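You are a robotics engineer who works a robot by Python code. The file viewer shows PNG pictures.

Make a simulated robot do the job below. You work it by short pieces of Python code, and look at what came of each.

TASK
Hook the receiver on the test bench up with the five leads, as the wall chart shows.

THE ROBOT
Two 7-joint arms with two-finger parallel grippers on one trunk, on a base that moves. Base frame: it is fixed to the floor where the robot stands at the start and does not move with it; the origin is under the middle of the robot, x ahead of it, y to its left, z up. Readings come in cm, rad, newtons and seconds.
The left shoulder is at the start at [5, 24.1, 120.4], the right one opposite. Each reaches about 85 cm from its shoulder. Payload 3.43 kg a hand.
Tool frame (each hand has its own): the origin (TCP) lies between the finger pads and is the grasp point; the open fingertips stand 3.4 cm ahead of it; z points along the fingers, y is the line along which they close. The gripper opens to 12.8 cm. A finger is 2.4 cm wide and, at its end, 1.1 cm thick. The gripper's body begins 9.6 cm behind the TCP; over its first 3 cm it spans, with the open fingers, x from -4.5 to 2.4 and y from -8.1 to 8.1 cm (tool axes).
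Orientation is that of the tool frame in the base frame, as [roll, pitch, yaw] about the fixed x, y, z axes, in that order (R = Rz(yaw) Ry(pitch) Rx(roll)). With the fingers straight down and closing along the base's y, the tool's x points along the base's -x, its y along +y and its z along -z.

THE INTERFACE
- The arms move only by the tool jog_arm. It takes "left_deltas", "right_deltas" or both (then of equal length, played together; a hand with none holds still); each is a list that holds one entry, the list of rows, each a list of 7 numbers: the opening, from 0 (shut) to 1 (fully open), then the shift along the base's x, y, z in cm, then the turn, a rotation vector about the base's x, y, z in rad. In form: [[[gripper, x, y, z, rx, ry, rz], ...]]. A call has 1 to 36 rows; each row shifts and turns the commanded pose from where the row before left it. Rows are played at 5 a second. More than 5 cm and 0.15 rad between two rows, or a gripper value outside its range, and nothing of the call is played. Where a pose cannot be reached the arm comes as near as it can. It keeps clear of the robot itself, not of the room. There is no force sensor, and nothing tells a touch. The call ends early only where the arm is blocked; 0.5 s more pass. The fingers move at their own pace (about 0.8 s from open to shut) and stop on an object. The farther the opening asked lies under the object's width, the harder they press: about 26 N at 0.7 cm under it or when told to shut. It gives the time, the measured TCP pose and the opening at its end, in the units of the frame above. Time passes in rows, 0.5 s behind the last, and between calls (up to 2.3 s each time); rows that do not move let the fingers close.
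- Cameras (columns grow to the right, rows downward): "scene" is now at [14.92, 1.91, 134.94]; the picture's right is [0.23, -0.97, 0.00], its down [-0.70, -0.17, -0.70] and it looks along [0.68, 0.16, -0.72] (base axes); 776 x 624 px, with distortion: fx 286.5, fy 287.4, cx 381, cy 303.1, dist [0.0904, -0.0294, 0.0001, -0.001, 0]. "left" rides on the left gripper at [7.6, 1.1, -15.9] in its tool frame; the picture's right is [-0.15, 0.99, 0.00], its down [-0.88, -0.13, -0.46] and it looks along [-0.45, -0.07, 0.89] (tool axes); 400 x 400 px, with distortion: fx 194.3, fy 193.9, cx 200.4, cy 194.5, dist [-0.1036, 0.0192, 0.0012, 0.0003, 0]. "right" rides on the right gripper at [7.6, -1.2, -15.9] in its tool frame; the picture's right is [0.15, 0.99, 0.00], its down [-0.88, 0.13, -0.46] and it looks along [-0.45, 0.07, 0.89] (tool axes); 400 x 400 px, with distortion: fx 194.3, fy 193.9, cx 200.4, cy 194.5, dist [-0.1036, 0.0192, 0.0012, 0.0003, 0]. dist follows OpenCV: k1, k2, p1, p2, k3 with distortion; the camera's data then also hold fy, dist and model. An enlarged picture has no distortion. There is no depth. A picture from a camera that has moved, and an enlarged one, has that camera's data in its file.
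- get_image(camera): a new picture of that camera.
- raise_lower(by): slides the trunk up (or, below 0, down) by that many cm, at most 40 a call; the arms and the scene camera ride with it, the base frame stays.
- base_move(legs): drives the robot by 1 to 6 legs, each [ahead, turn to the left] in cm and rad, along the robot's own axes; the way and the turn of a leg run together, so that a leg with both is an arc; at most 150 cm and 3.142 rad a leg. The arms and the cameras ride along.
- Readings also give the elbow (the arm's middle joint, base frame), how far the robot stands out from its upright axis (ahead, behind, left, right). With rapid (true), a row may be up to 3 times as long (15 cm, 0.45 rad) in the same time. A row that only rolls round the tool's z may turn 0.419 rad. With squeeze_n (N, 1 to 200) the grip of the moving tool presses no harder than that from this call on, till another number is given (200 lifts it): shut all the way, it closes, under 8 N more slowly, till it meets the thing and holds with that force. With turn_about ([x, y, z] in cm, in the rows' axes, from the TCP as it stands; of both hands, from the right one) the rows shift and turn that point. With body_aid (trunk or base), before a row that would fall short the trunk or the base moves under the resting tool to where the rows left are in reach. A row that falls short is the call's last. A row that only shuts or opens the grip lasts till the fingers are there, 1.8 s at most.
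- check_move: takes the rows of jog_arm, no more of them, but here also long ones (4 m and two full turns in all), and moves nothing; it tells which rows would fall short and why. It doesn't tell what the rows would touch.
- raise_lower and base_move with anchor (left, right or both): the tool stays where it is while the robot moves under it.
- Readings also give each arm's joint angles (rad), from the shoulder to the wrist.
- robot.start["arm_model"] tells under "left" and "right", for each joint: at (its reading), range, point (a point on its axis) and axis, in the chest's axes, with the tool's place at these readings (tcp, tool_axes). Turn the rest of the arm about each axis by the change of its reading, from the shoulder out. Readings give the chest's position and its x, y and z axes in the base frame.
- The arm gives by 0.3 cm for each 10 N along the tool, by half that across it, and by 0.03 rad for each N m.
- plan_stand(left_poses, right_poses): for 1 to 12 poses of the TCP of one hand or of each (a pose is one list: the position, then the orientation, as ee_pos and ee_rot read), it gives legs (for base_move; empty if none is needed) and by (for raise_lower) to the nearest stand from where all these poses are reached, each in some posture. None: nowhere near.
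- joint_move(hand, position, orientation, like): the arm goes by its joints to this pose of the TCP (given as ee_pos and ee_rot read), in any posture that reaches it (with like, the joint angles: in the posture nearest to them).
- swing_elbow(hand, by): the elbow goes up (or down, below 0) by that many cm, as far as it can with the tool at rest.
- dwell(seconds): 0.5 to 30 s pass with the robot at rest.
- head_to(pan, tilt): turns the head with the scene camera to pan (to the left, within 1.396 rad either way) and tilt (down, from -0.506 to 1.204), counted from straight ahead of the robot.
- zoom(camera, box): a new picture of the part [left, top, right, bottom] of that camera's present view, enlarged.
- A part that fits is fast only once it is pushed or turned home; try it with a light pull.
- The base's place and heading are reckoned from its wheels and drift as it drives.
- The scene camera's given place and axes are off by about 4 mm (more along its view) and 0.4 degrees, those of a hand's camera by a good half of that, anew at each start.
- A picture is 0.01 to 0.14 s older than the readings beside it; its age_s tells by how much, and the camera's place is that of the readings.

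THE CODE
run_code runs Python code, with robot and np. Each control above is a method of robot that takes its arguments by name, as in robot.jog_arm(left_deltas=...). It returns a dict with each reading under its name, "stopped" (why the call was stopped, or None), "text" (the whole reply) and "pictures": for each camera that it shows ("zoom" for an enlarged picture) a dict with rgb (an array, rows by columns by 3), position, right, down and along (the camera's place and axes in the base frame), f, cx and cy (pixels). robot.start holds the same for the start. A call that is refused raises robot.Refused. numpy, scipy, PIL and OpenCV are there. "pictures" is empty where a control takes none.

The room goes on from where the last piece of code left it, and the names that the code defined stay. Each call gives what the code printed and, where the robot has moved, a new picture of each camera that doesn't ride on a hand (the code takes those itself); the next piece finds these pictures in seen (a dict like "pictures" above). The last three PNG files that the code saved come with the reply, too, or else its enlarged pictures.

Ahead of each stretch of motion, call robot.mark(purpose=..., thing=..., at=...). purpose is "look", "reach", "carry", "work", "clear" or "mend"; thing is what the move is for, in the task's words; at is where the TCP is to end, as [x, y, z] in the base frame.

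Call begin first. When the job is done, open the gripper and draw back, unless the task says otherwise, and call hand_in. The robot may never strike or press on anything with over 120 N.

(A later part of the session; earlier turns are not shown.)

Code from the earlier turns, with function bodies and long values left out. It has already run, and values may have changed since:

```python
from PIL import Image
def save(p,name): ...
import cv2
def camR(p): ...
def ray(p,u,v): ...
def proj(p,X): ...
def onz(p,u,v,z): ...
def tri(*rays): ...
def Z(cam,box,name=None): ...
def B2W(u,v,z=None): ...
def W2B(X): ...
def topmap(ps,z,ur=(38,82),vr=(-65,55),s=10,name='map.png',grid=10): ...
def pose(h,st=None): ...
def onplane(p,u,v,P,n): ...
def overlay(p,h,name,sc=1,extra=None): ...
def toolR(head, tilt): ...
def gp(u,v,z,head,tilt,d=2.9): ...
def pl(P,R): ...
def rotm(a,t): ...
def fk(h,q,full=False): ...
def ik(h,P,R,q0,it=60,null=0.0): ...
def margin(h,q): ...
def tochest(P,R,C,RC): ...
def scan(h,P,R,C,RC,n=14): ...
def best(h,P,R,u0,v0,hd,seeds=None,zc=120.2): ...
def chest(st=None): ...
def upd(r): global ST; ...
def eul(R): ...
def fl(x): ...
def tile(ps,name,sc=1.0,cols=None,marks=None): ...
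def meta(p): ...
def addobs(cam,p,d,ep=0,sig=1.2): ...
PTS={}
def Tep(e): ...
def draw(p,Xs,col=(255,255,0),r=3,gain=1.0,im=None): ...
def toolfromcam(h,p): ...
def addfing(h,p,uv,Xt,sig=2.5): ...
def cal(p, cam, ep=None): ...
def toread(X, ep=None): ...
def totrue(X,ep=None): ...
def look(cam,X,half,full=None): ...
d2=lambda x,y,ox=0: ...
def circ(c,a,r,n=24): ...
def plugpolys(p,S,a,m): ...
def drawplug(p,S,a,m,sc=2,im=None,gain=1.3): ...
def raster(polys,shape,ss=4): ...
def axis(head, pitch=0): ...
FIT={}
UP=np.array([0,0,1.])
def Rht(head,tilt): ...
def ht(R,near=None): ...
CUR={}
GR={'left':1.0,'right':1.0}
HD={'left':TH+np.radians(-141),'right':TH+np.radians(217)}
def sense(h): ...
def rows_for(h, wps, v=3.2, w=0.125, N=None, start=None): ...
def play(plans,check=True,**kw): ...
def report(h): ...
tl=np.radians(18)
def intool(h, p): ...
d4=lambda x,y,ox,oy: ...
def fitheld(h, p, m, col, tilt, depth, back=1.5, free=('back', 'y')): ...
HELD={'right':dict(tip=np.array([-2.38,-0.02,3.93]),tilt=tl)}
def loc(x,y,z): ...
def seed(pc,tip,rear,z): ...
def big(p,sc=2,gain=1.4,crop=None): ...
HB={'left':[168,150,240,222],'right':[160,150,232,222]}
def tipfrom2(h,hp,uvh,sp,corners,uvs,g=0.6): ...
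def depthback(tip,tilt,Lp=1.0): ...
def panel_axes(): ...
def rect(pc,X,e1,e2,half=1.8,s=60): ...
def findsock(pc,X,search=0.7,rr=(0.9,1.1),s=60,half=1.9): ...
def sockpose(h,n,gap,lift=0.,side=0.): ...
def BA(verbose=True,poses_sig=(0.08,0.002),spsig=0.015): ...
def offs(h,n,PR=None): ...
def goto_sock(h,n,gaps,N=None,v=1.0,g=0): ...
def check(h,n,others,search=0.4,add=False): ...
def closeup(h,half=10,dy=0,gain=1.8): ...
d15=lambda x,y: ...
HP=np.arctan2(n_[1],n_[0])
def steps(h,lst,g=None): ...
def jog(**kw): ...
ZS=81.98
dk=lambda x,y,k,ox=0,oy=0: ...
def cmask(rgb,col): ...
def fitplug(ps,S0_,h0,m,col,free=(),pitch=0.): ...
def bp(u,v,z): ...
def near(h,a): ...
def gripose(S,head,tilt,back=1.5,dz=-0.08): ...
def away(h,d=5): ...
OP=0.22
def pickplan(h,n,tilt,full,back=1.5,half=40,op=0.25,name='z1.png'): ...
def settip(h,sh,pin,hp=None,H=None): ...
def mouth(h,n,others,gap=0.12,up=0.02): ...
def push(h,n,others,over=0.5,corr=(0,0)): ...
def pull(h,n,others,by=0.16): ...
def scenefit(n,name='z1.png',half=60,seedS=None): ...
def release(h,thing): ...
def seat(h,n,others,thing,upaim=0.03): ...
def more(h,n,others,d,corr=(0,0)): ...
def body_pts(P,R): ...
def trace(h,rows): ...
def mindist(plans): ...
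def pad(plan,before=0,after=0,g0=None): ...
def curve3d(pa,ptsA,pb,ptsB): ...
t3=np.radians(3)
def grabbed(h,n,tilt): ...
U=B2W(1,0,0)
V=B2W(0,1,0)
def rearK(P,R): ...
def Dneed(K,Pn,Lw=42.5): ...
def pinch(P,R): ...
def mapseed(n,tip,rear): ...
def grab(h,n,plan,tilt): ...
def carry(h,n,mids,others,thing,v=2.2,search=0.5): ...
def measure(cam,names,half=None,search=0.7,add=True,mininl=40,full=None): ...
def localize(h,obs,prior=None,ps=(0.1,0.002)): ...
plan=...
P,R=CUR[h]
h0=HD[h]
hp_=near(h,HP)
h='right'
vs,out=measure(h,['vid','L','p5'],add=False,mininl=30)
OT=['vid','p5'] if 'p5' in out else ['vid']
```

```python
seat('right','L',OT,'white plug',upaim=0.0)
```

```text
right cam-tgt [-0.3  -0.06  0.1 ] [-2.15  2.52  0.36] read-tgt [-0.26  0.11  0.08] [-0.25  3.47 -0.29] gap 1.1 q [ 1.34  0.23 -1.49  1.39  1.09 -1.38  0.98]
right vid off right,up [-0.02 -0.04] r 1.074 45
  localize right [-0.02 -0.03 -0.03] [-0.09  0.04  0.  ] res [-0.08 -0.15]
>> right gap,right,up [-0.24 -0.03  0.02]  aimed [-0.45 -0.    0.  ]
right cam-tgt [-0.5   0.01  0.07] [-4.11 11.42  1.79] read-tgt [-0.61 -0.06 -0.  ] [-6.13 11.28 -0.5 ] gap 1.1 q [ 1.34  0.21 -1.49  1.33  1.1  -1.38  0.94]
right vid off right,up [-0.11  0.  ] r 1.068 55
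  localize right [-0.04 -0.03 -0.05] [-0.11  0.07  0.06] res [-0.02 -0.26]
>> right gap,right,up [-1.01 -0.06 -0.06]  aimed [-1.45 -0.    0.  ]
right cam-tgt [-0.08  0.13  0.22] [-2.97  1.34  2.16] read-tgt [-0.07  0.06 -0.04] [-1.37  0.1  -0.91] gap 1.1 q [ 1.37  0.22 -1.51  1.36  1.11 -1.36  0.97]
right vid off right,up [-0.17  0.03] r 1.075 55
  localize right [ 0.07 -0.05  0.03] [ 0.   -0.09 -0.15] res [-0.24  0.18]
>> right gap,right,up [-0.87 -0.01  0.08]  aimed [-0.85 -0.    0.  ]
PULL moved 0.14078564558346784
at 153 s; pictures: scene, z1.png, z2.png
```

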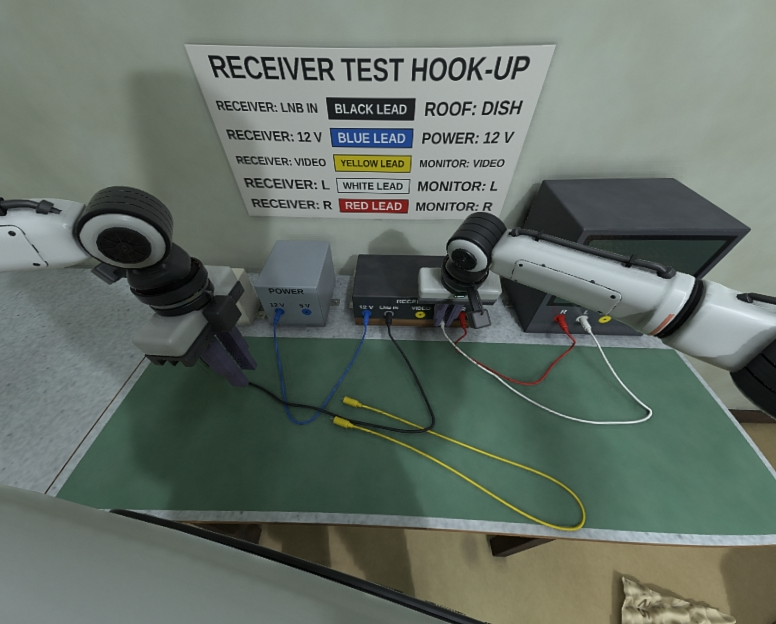

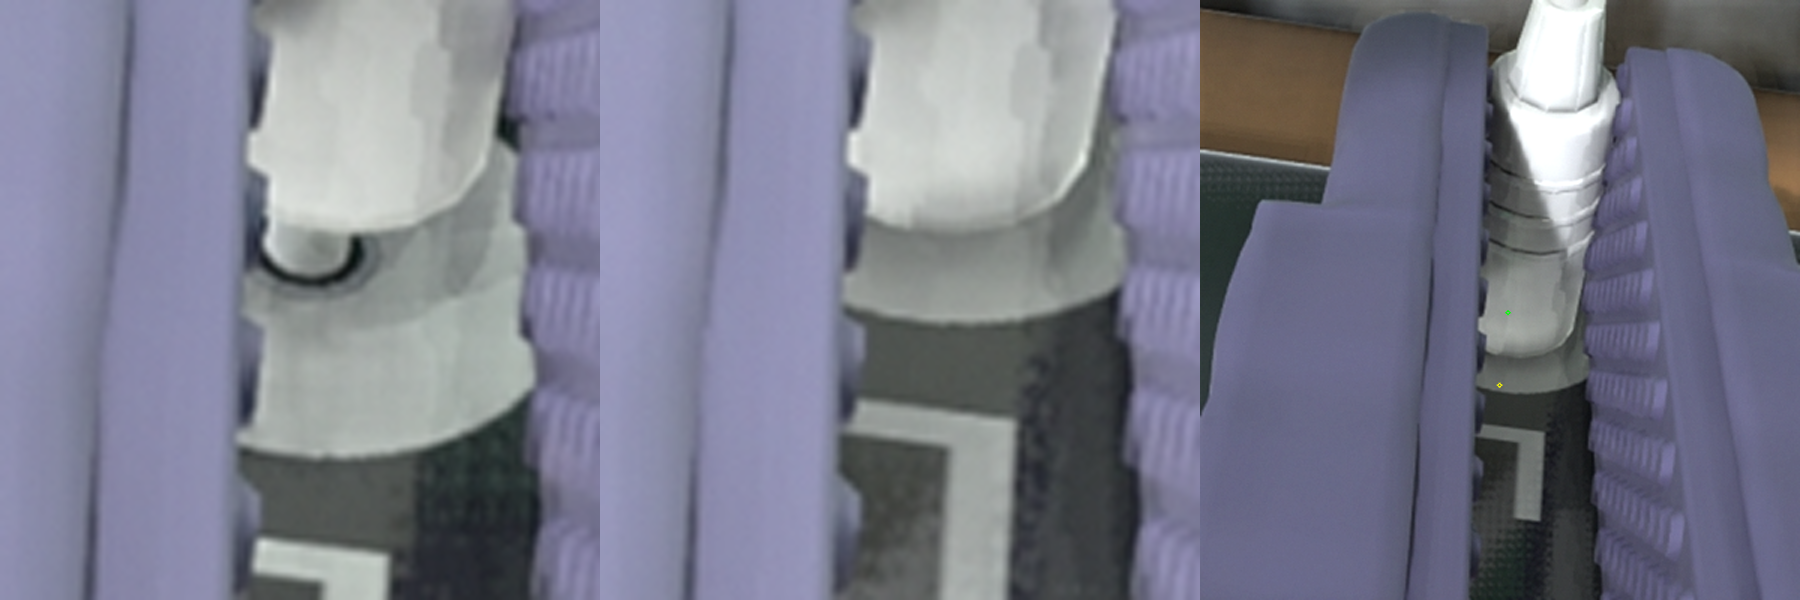

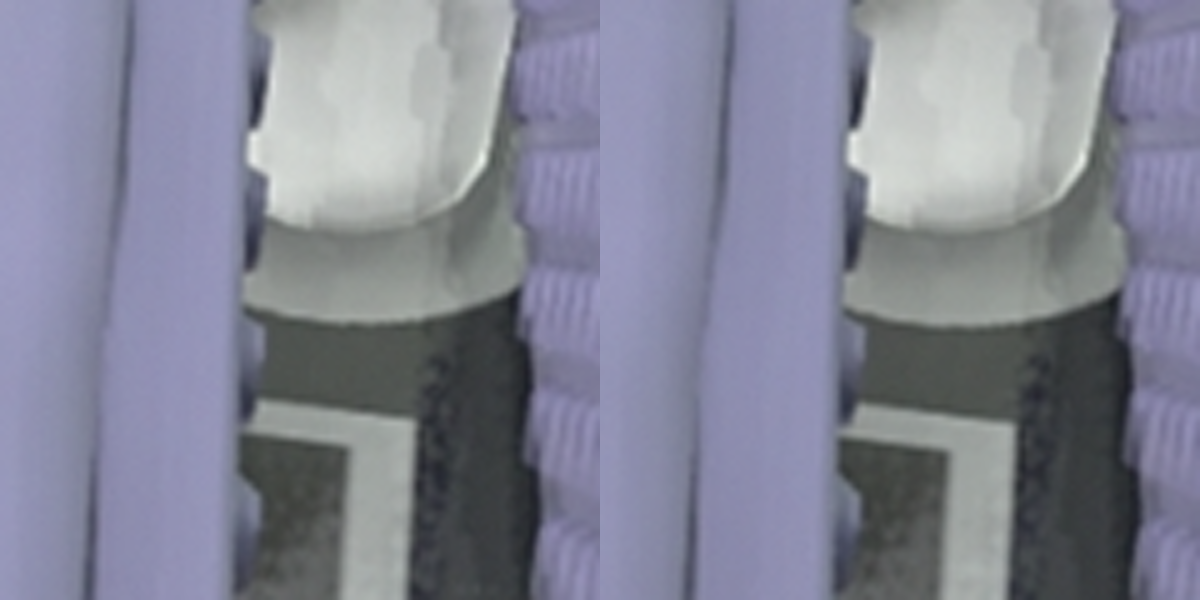

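```python
z=Z('scene',[300,370,400,450]); Image.fromarray(big(z,1.5,1.7)).save('z1.png')
z2=Z('scene',[360,380,460,460]); Image.fromarray(big(z2,1.5,1.7)).save('z2.png')
o=topmap([cal(Z('scene',[230,320,460,490]),'scene'),cal(z,'scene'),cal(z2,'scene')],ZS+0.25,(46,72),(-12,30),30,None,2)
Image.fromarray((255*np.clip(o*1.5/255,0,1)**0.8).astype(np.uint8)).save('z3.png')
```

```text
at 153 s; pictures: z1.png, z2.png, z3.png
```

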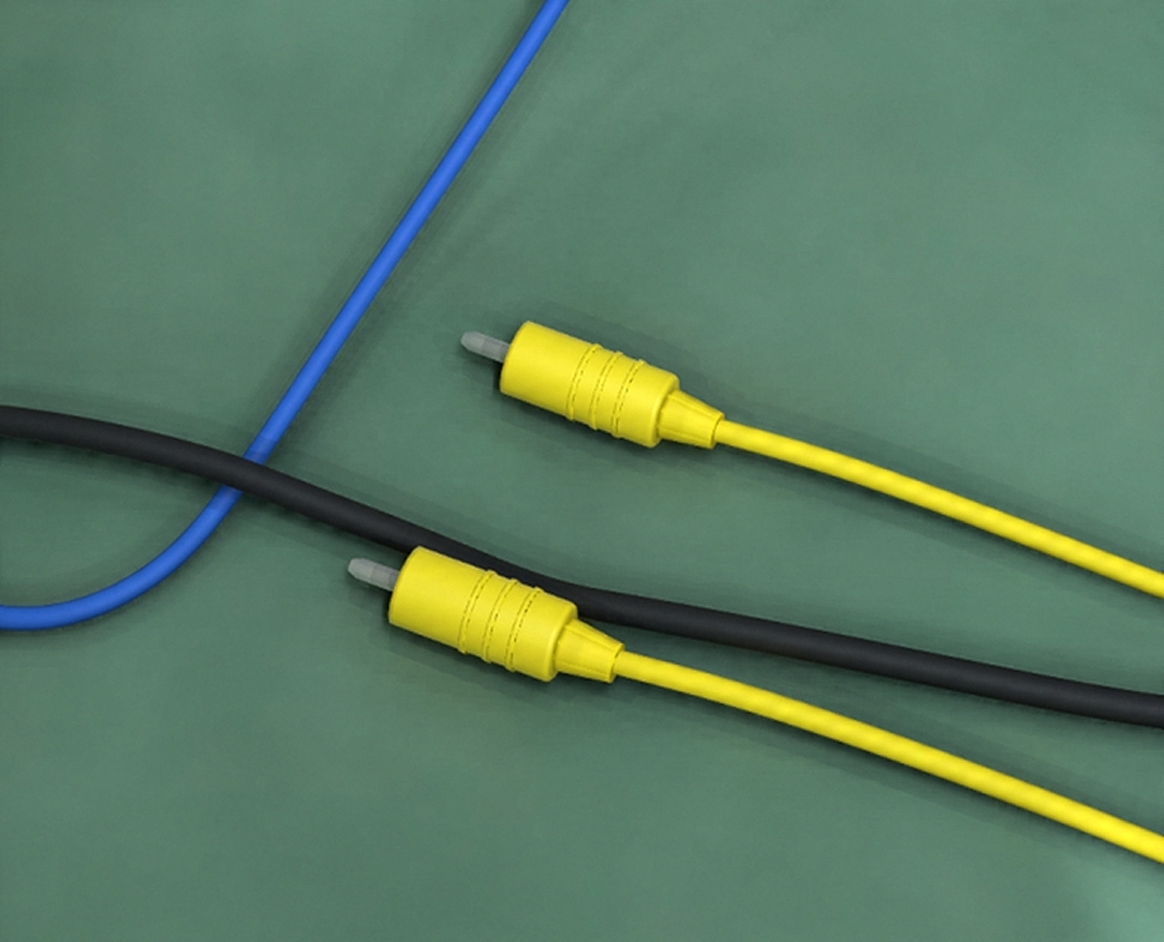

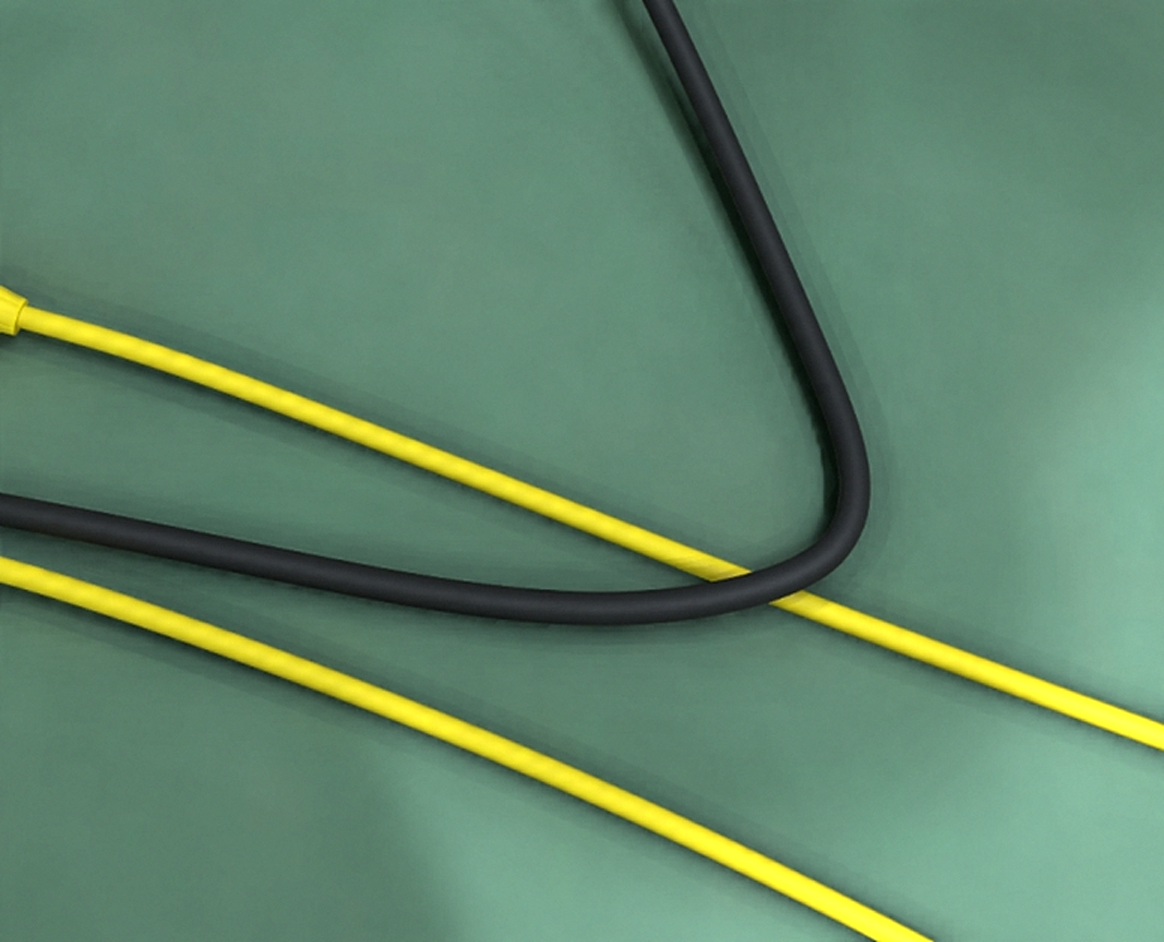

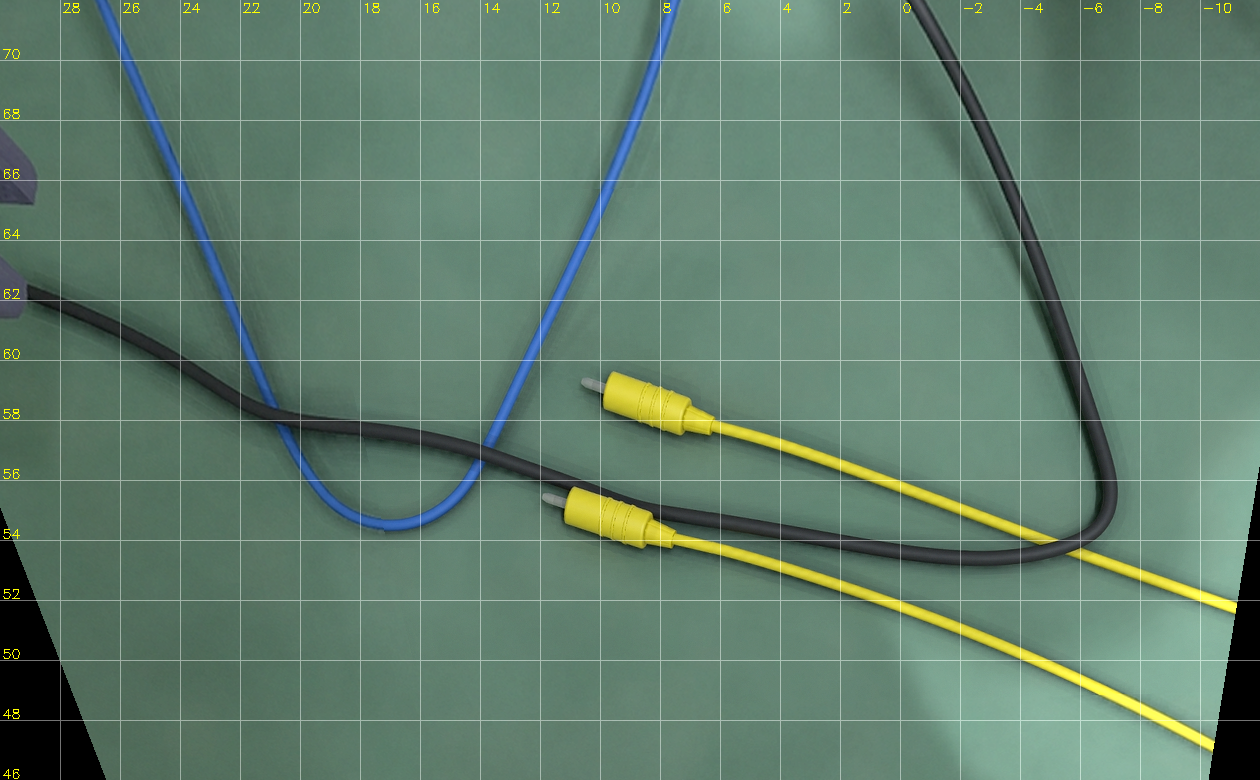

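```python
mapseed('YA',(59.1,10.55),(57.8,6.3)); scenefit('YA','z1.png'); mapseed('YB',(55.3,11.85),(53.9,7.6)); scenefit('YB','z2.png')
h='right'; hp_=near(h,HP); hY=near(h,FIT['YB'][3])
g0=GR[h]; GR[h]=OP
WAIT=B2W(56,-20,96)
pr=rows_for(h,[(away(h,4),hp_,tl,OP),(B2W(66,-14.5,96.5),hp_+0.25,tl,OP),(WAIT,hY,tl,OP)])
GR[h]=g0
KP=B2W(53.5,-0.8,ZS+0.25); hK=near('left',HP-np.radians(103)); GK=gripose(KP,hK,t3,back=0,dz=-0.03)
pl=rows_for('left',[(B2W(55,9,93.5),hK+0.03,t3,0.11),(GK+[0,0,4],hK,t3,0.095)],v=3.0)
n=max(len(pr[0]),len(pl[0])+6); pl2=pad(pl,n-len(pl[0]),0,GR['left']); pr2=pad(pr,0,n-len(pr[0]))
print(len(pr[0]),len(pl[0]),n,mindist({'left':pl2,'right':pr2}))
print(robot.check_move(left_deltas=[pl2[0].tolist()],right_deltas=[pr2[0].tolist()])['text'])
```

```text
YA scene [58.82  9.62 82.57] moved [ 0.01 -0.02  0.  ] head 71.4086309064885 -2.2006564175410954
YB scene [55.03 10.91 82.57] moved [ 0.03 -0.03  0.  ] head 72.24151680169123 -0.14322639704193485
15 11 17 [25.06 24.94 25.21 26.57 28.71 29.53 29.87 29.17 27.39 25.74 24.22 22.77 21.37 19.44 17.15 15.76 15.33]
every row is in reach
at 153 s; pictures: scene, z1.png, z2.png
```

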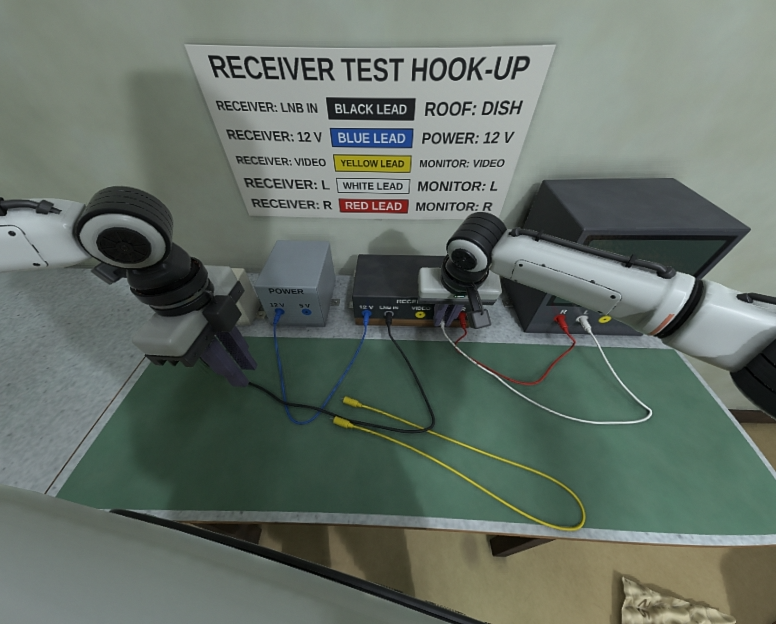

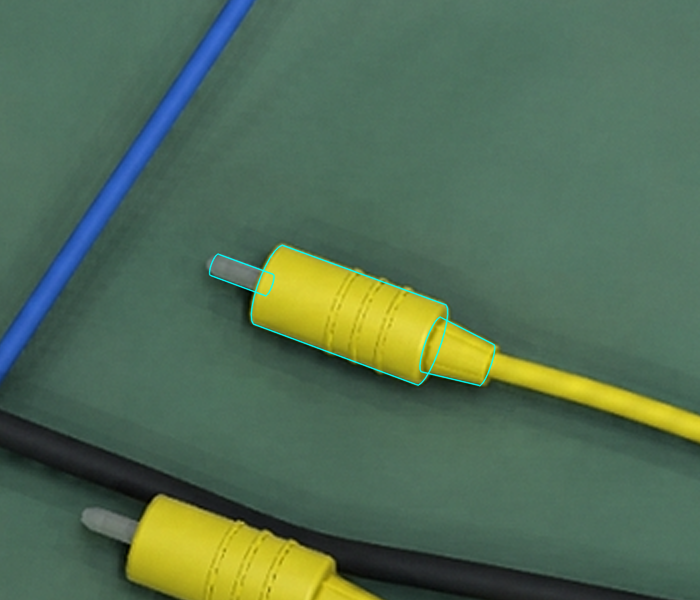

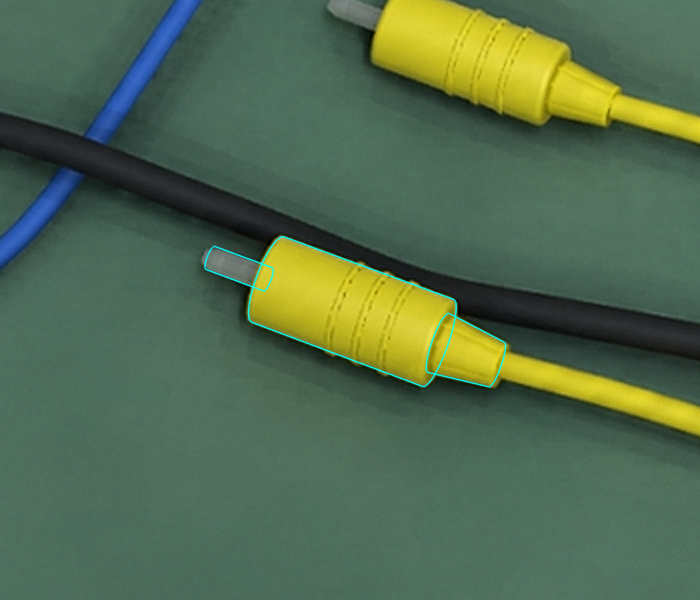

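```python
release('right','white plug')
robot.mark(purpose='reach',thing='black lead lying across the yellow lead',at=fl(GK))
play({'left':pl2,'right':pr2},check=False)
fullR=report('right'); full=report('left')
p=look('left',KP,60,full); pc=cal(p,'left')
o=topmap([pc],ZS+0.25,(49,58),(-6,5),80,None,1)
o=np.ascontiguousarray((255*np.clip(o*1.5/255,0,1)**0.8).astype(np.uint8))
def mp(X,ur=(49,58),vr=(-6,5),s=80): b=W2B(X); return (int(round((vr[1]-b[1])*s)),int(round((ur[1]-b[0])*s)))
a=axis(hK); y=np.cross(UP,a)
for sg in (1,-1):
    q=[KP+a*i*1.2+y*sg*j for i,j in ((1,.6),(1,1.7),(-1,1.7),(-1,.6))]
    cv2.polylines(o,[np.array([mp(x) for x in q])],True,(255,0,255),1)
Image.fromarray(o).save('z1.png'); Image.fromarray(big(p,2,1.5)).save('z2.png')
```

```text
right cam-tgt [-0.07 -0.07  0.  ] [ 1.28  4.48 -0.42] read-tgt [ 0.04 -0.08  0.  ] [ 1.19  5.25 -0.76] gap 2.76 q [ 1.36  0.92 -1.38  2.02  1.58 -1.36 -0.38]
left cam-tgt [ 0.15 -0.21  0.14] [-1.68  3.35  4.76] read-tgt [ 0.19 -0.06  0.14] [2.28 3.64 7.69] gap 1.33 q [ 1.72  0.35 -1.96  2.    1.56 -1.16  0.03]
at 157 s; pictures: scene, z1.png, z2.png
```

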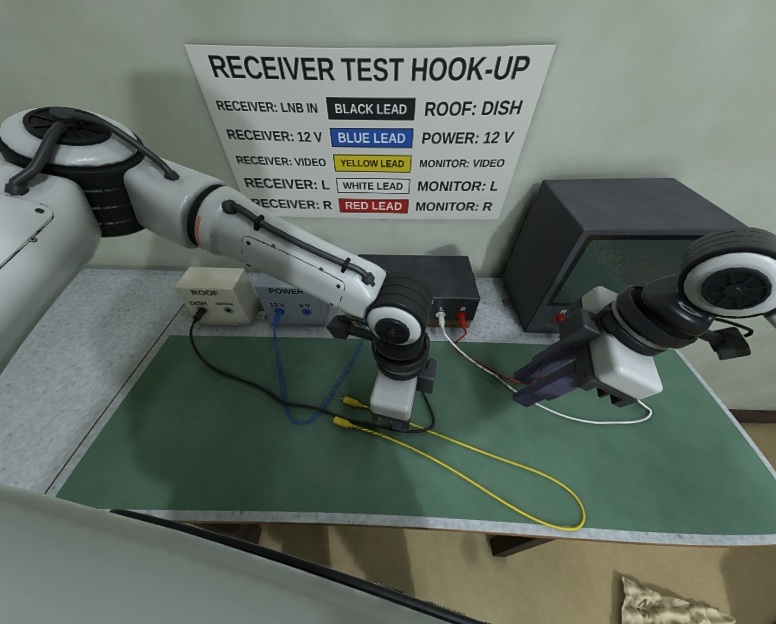

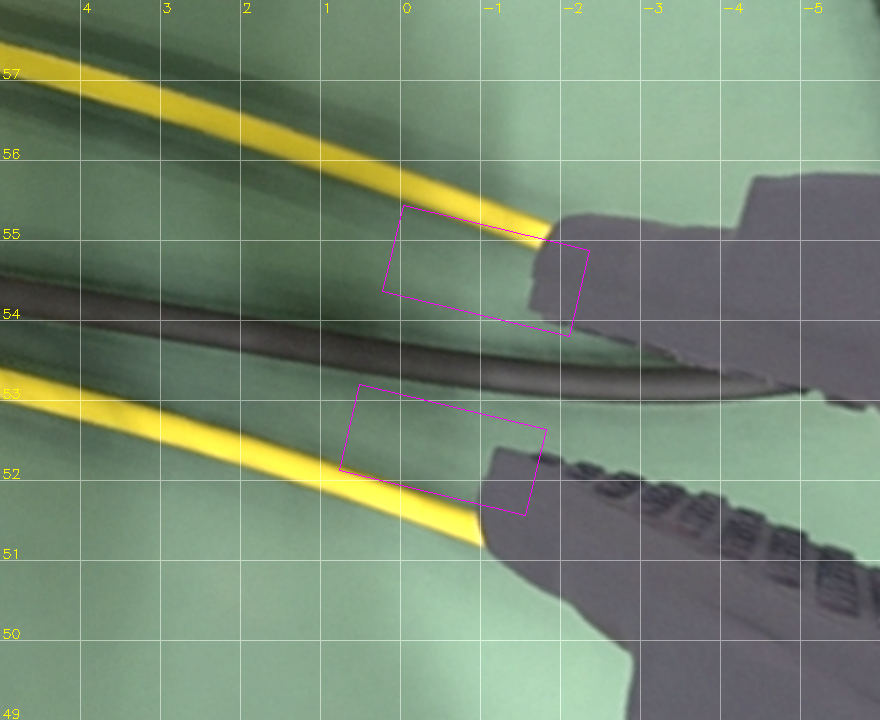

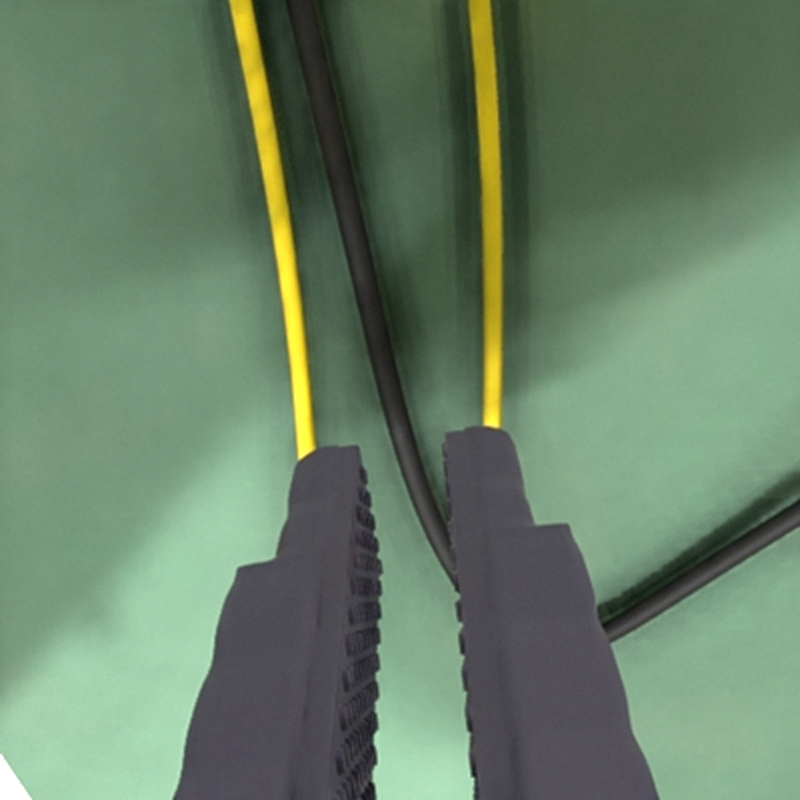

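```python
KP=B2W(53.38,-0.9,ZS+0.25); GK=gripose(KP,hK,t3,back=0,dz=-0.03)
pl=rows_for('left',[(GK+[0,0,2],hK,t3,0.095),(GK,hK,t3,0.095)],v=2.0)
pl=(np.vstack([pl[0],[[0.095,0,0,0,0,0,0]],[[0,0,0,0,0,0,0]]]),)+pl[1:]
play({'left':pl},check=False); full=report('left')
Image.fromarray(big(Z('left',HB['left']),2,1.6)).save('z1.png')
```

```text
left cam-tgt [-0.14  0.19  0.19] [ 5.75  7.58 -4.99] read-tgt [-0.17  0.2   0.36] [ 8.26  6.71 -4.45] gap 0.42 q [ 1.64  0.33 -2.01  1.97  1.47 -1.11  0.04]
at 159 s; pictures: scene, z1.png
```

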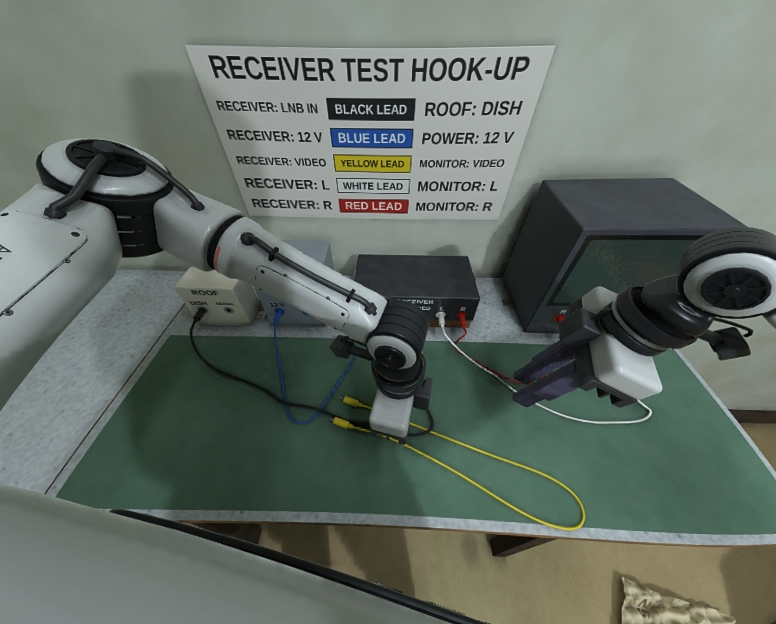

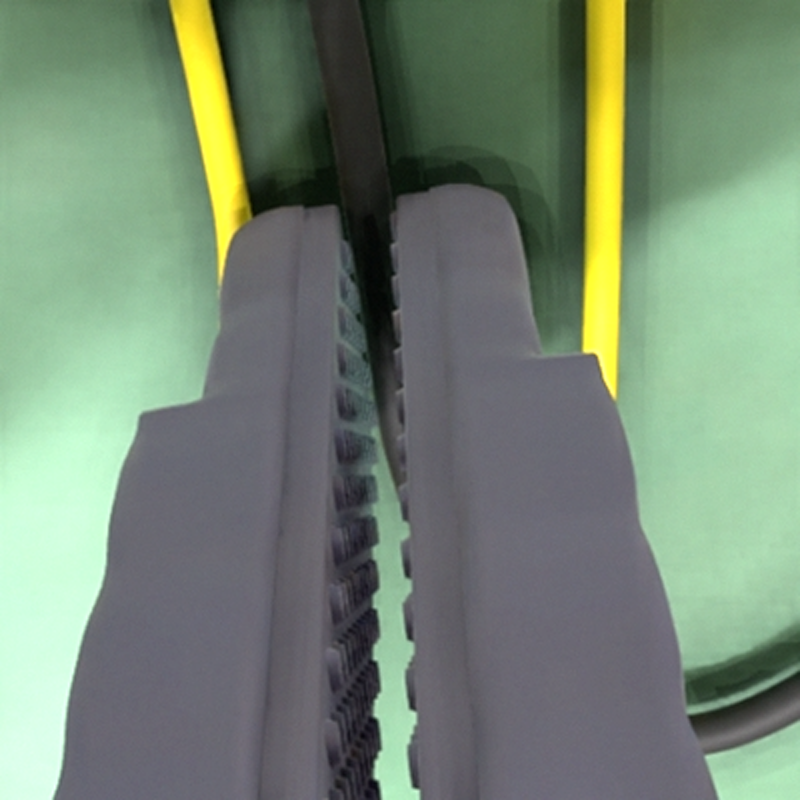

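```python
h='left'; P,R=CUR[h]; hK2=near(h,HP-np.radians(85))
HOLD=B2W(68,21,101.9)
robot.mark(purpose='carry',thing='black lead, lifted off the yellow lead',at=fl(HOLD))
pl=rows_for(h,[(P+2.5*UP+0.3*U,hK,t3,0),(P+9*UP+2.2*U+1.5*V,hK+0.03,t3,0)],v=2.0)
play({h:pl},check=False); full=report(h)
Image.fromarray(big(full,2,1.6)).save('z1.png'); Image.fromarray(big(Z('scene',[250,300,480,480]),1.3,1.6)).save('z2.png')
```

```text
left cam-tgt [-0.    0.2  -0.25] [-1.62 -7.67 -4.15] read-tgt [-0.09  0.14 -0.1 ] [-0.31 -7.6  -6.73] gap 0.42 q [ 1.81  0.44 -1.9   2.02  1.66 -1.22 -0.04]
at 161 s; pictures: scene, z1.png, z2.png
```

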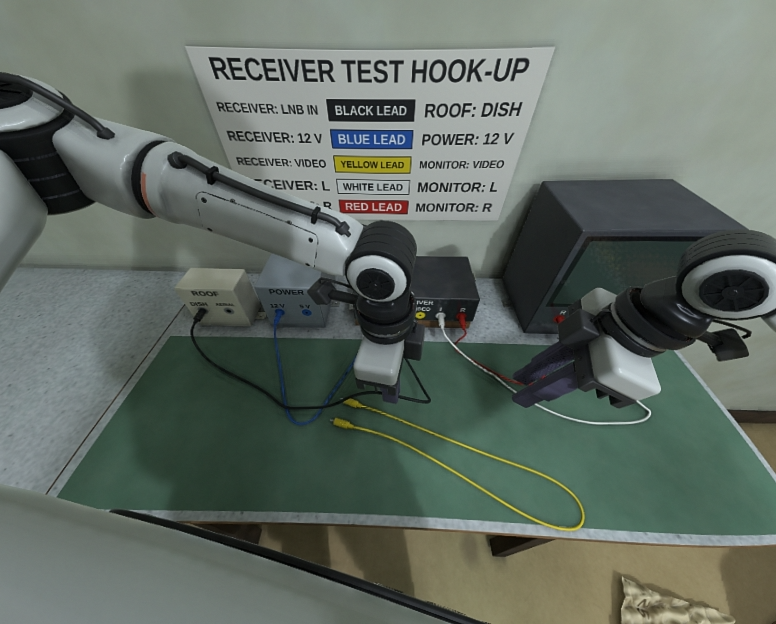

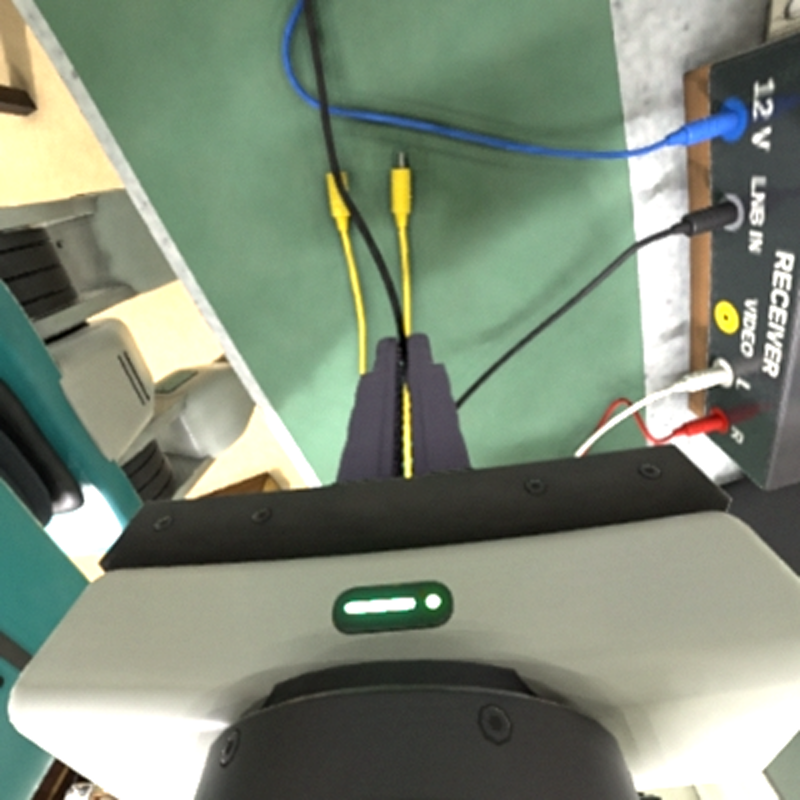

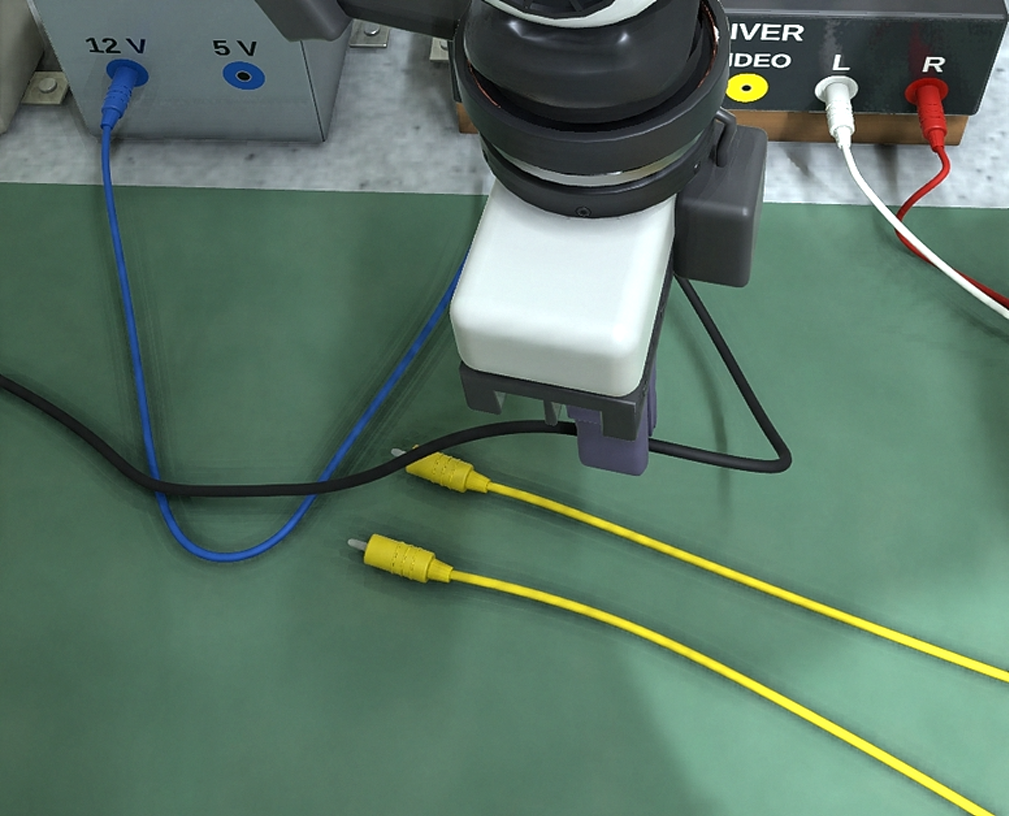

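```python
mapseed('YB',(55.2,12.3),(54.0,8.1)); scenefit('YB','z1.png')
S,a_,m_,h_=FIT['YB']; hY=near('right',h_); G=gripose(S,hY,tl,1.45)
P,R=CUR['left']
pl=rows_for('left',[(B2W(61,8,99.5),hK+0.15,t3,0),(HOLD,hK2,t3,0)],v=2.6)
pr=rows_for('right',[(B2W(54.5,-2,93.5),hY,tl,OP),(G+[0,0,4.5],hY,tl,OP)],v=3.0)
n=len(pr[0])+5; n=max(n,len(pl[0])); pl2=pad(pl,0,n-len(pl[0])); pr2=pad(pr,n-len(pr[0]),0,OP)
md=mindist({'left':pl2,'right':pr2}); print(len(pl[0]),len(pr[0]),md)
c=robot.check_move(left_deltas=[pl2[0].tolist()],right_deltas=[pr2[0].tolist()])['text']; print(c)
if 'every row' in c and md.min()>9:
    robot.mark(purpose='reach',thing='yellow plug (black lead held aside by the left hand)',at=fl(G))
    play({'left':pl2,'right':pr2},check=False); report('left'); full=report('right')
    plan,G=pickplan('right','YB',tl,full,back=1.45,half=45,op=0.22)
    Image.fromarray(big(full,2,1.5)).save('z2.png')
```

```text
YB scene [54.85 10.91 82.57] moved [ 0.04 -0.48  0.  ] head 74.53425040196947 -0.13758797654470278
12 12 [17.11 17.91 19.58 21.56 23.74 25.47 26.22 26.09 25.63 25.22 24.01 21.94 19.54 17.45 15.78 15.02 14.81]
every row is in reach
left cam-tgt [ 0.18 -0.21  0.02] [-2.33  0.73  1.43] read-tgt [ 0.17 -0.1   0.04] [-1.45  2.24  0.57] gap 0.41 q [ 1.96  1.   -1.9   1.85  1.8  -1.47 -0.48]
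right cam-tgt [ 0.01  0.04 -0.13] [0.92 1.32 4.31] read-tgt [ 0.07  0.15 -0.03] [-1.15  0.59  2.68] gap 2.76 q [ 1.3   0.07 -1.57  1.77  1.24 -1.29  0.2 ]
YB hand cam [54.69 10.82 82.57] moved [-0.13 -0.13  0.  ] head 74.44889583993677 -0.08535456203270853
at 164 s; pictures: scene, z1.png, z2.png
```

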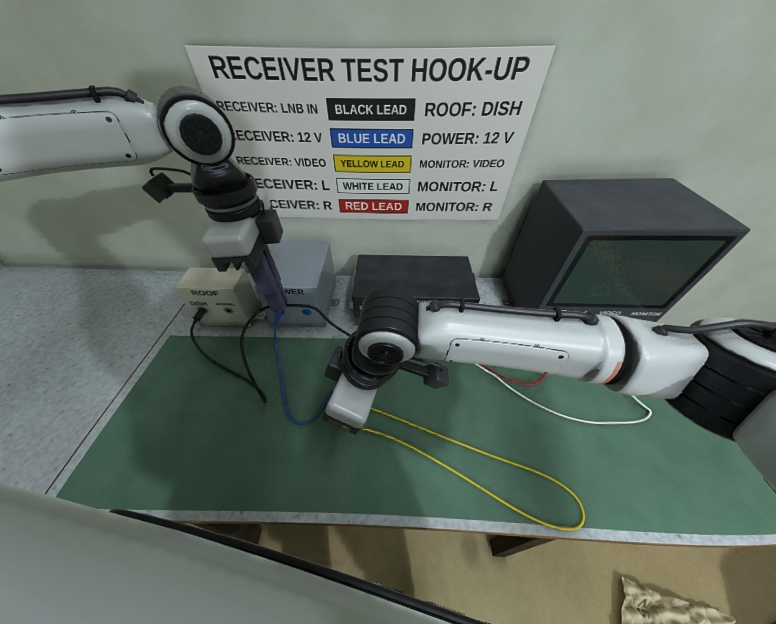

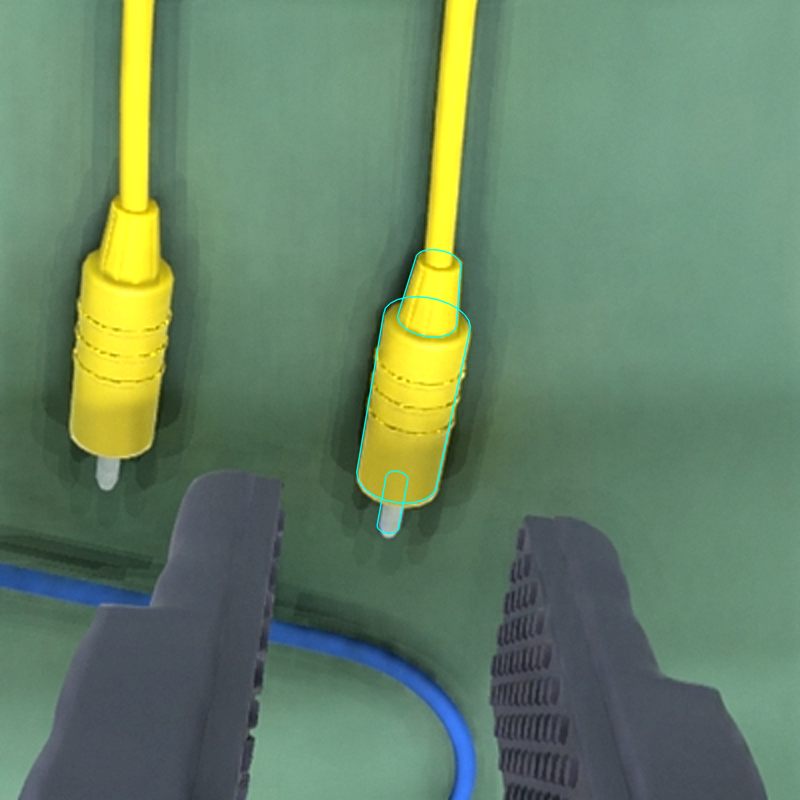

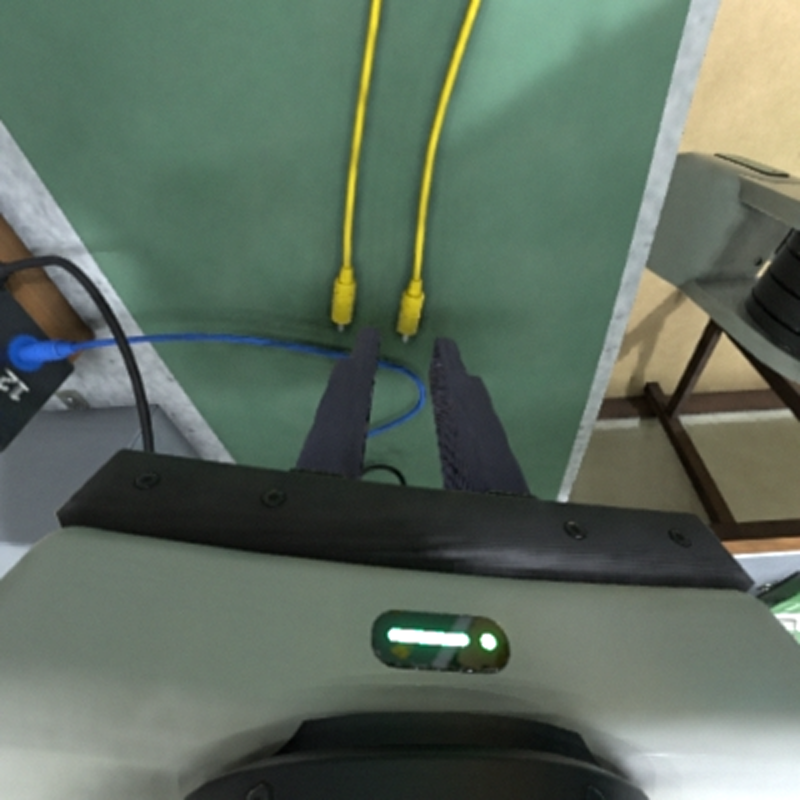

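```python
h='right'
plan,G=pickplan(h,'YA',tl,full,back=1.45,half=45,op=0.22)
hh=plan[2]
plan=rows_for(h,[(G+[0,0,3.0],hh,tl,0.22),(G+[0,0,1.6],hh,tl,0.22),(G,hh,tl,0.22)],v=2.0)
plan=(np.vstack([plan[0],[[0.22,0,0,0,0,0,0]],[[0,0,0,0,0,0,0]]]),)+plan[1:]
print(W2B(CUR[h][0]+np.cumsum(plan[0][:,1:4],0)).T, mindist({h:plan}).min())
```

```text
YA hand cam [58.64  9.54 82.57] moved [-0.16 -0.12  0.  ] head 71.37894672986957 -0.029684176618919464
[[54.77 56.29 57.73 57.81 57.81 57.81 57.81 57.81]
 [ 8.32  7.75  7.22  7.18  7.18  7.18  7.18  7.18]
 [89.82 89.6  88.78 87.07 85.87 85.47 85.47 85.47]] 14.704218953920096
at 164 s; pictures: z1.png
```

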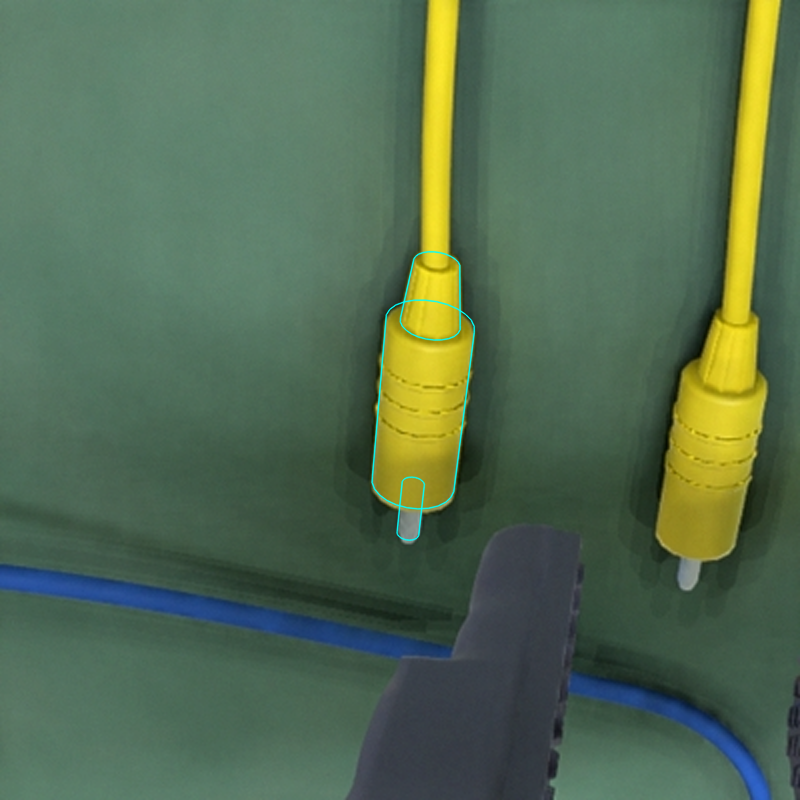

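```python
robot.mark(purpose='reach',thing='yellow plug for the monitor',at=fl(G))
grab('right','YA',plan,tl); HELD['right']['dep']=0.245
```

```text
right cam-tgt [0.03 0.14 0.24] [ 3.38 -3.34 -7.71] read-tgt [-0.05  0.04  0.17] [ 3.86  0.06 -8.31] gap 1.09 q [ 1.23  0.09 -1.61  1.64  1.19 -1.22  0.13]
at 166 s; pictures: scene, z1.png, z2.png
```

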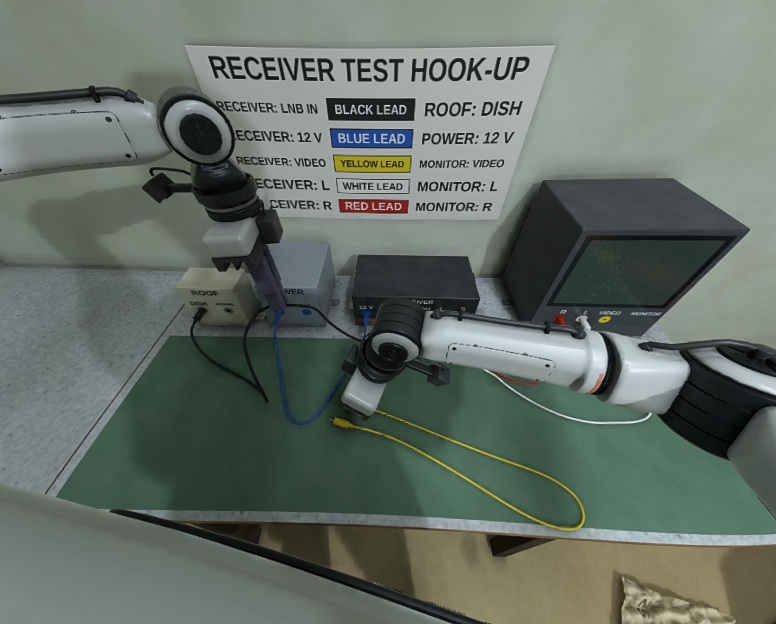

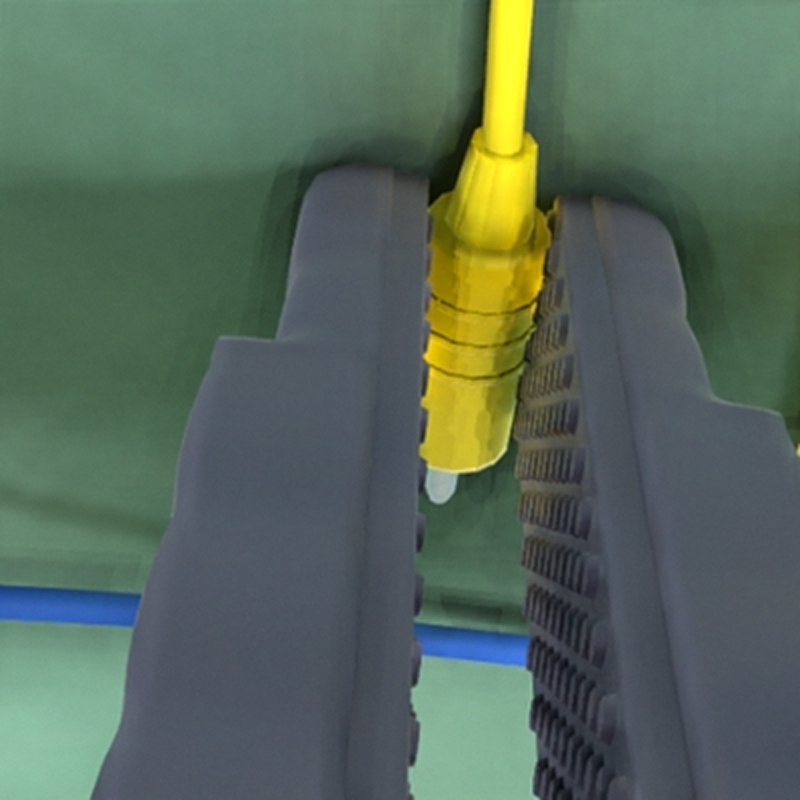

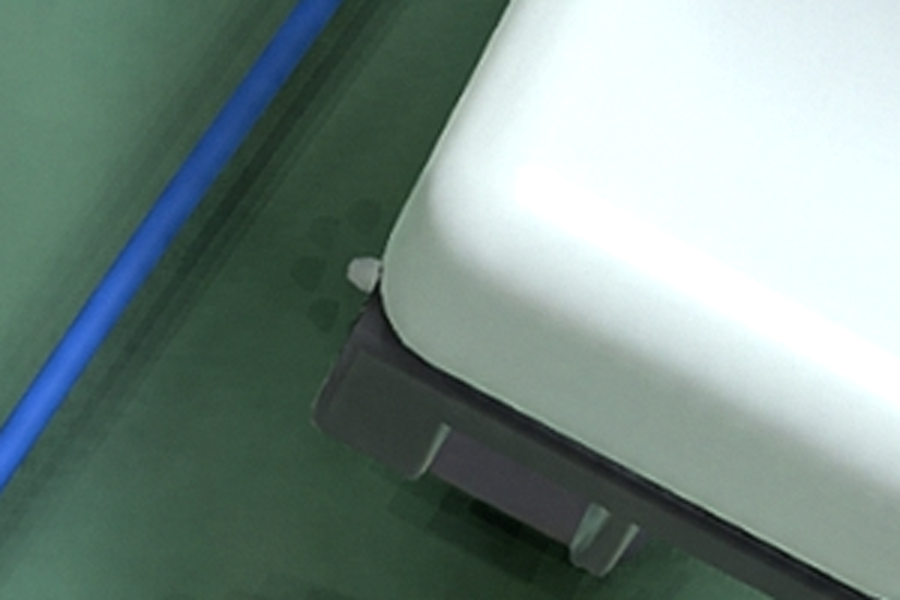

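```python
h='right'; settip(h,(460,473),(439,503))
P,R=CUR[h]; h0=HD[h]; hp_=near(h,HP)
OT=['mL','mR']
carry(h,'mV',[(P+3*UP-0.3*V,h0-0.03),(B2W(62.5,-2,95),hp_+0.85),(B2W(65,-14,98),hp_+0.4),(B2W(65.5,-28,97.5),hp_+0.05),(B2W(66,-40.5,94),hp_)],['mV','mL','mR'],'yellow plug',v=2.8)
```

```text
back 1.52 tip [-2.43  0.    3.93] pin end seen at 1.05
[[ 57.87  57.87  58.11  59.    60.26  61.53  62.51  63.17  63.74  64.22  64.62  64.94  65.17  65.3   65.37  65.4   65.45  65.52  65.43  65.32  65.42
   65.91  67.2   69.32  70.83  71.43]
 [  7.29   7.12   6.41   4.8    2.62   0.23  -2.02  -4.14  -6.37  -8.68 -11.06 -13.48 -15.94 -18.49 -21.11 -23.78 -26.46 -29.19 -32.2  -35.28 -38.08
  -40.3  -42.14 -43.72 -44.07 -44.03]
 [ 86.34  88.1   90.06  91.66  93.    94.11  95.01  95.82  96.6   97.28  97.76  97.99  97.99  97.94  97.85  97.74  97.59  97.39  96.89  96.12  95.17
   94.12  92.64  90.99  90.49  90.4 ]] clear 14.927364489279832
every row is in reach
right cam-tgt [-0.21  0.05 -0.14] [-4.97  1.18  0.56] read-tgt [-0.09 -0.04 -0.17] [-4.08  2.25 -4.74] gap 1.09 q [ 1.28  0.86 -1.35  1.28  1.32 -1.21  0.22]
right mV off right,up [-0.1   0.05] r 1.066 37
right mL off right,up [-0.11  0.04] r 1.051 18
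right mR off right,up [-0.11  0.05] r 1.063 58
  localize right [-0.07 -0.04 -0.11] [-0.44  0.16  0.23] res [ 0.05  0.05 -0.07 -0.58]
>> right gap,right,up [ 1.38  0.01 -0.22]  aimed [1.2 0.  0. ]
at 172 s; pictures: scene, z1.png, z2.png
```

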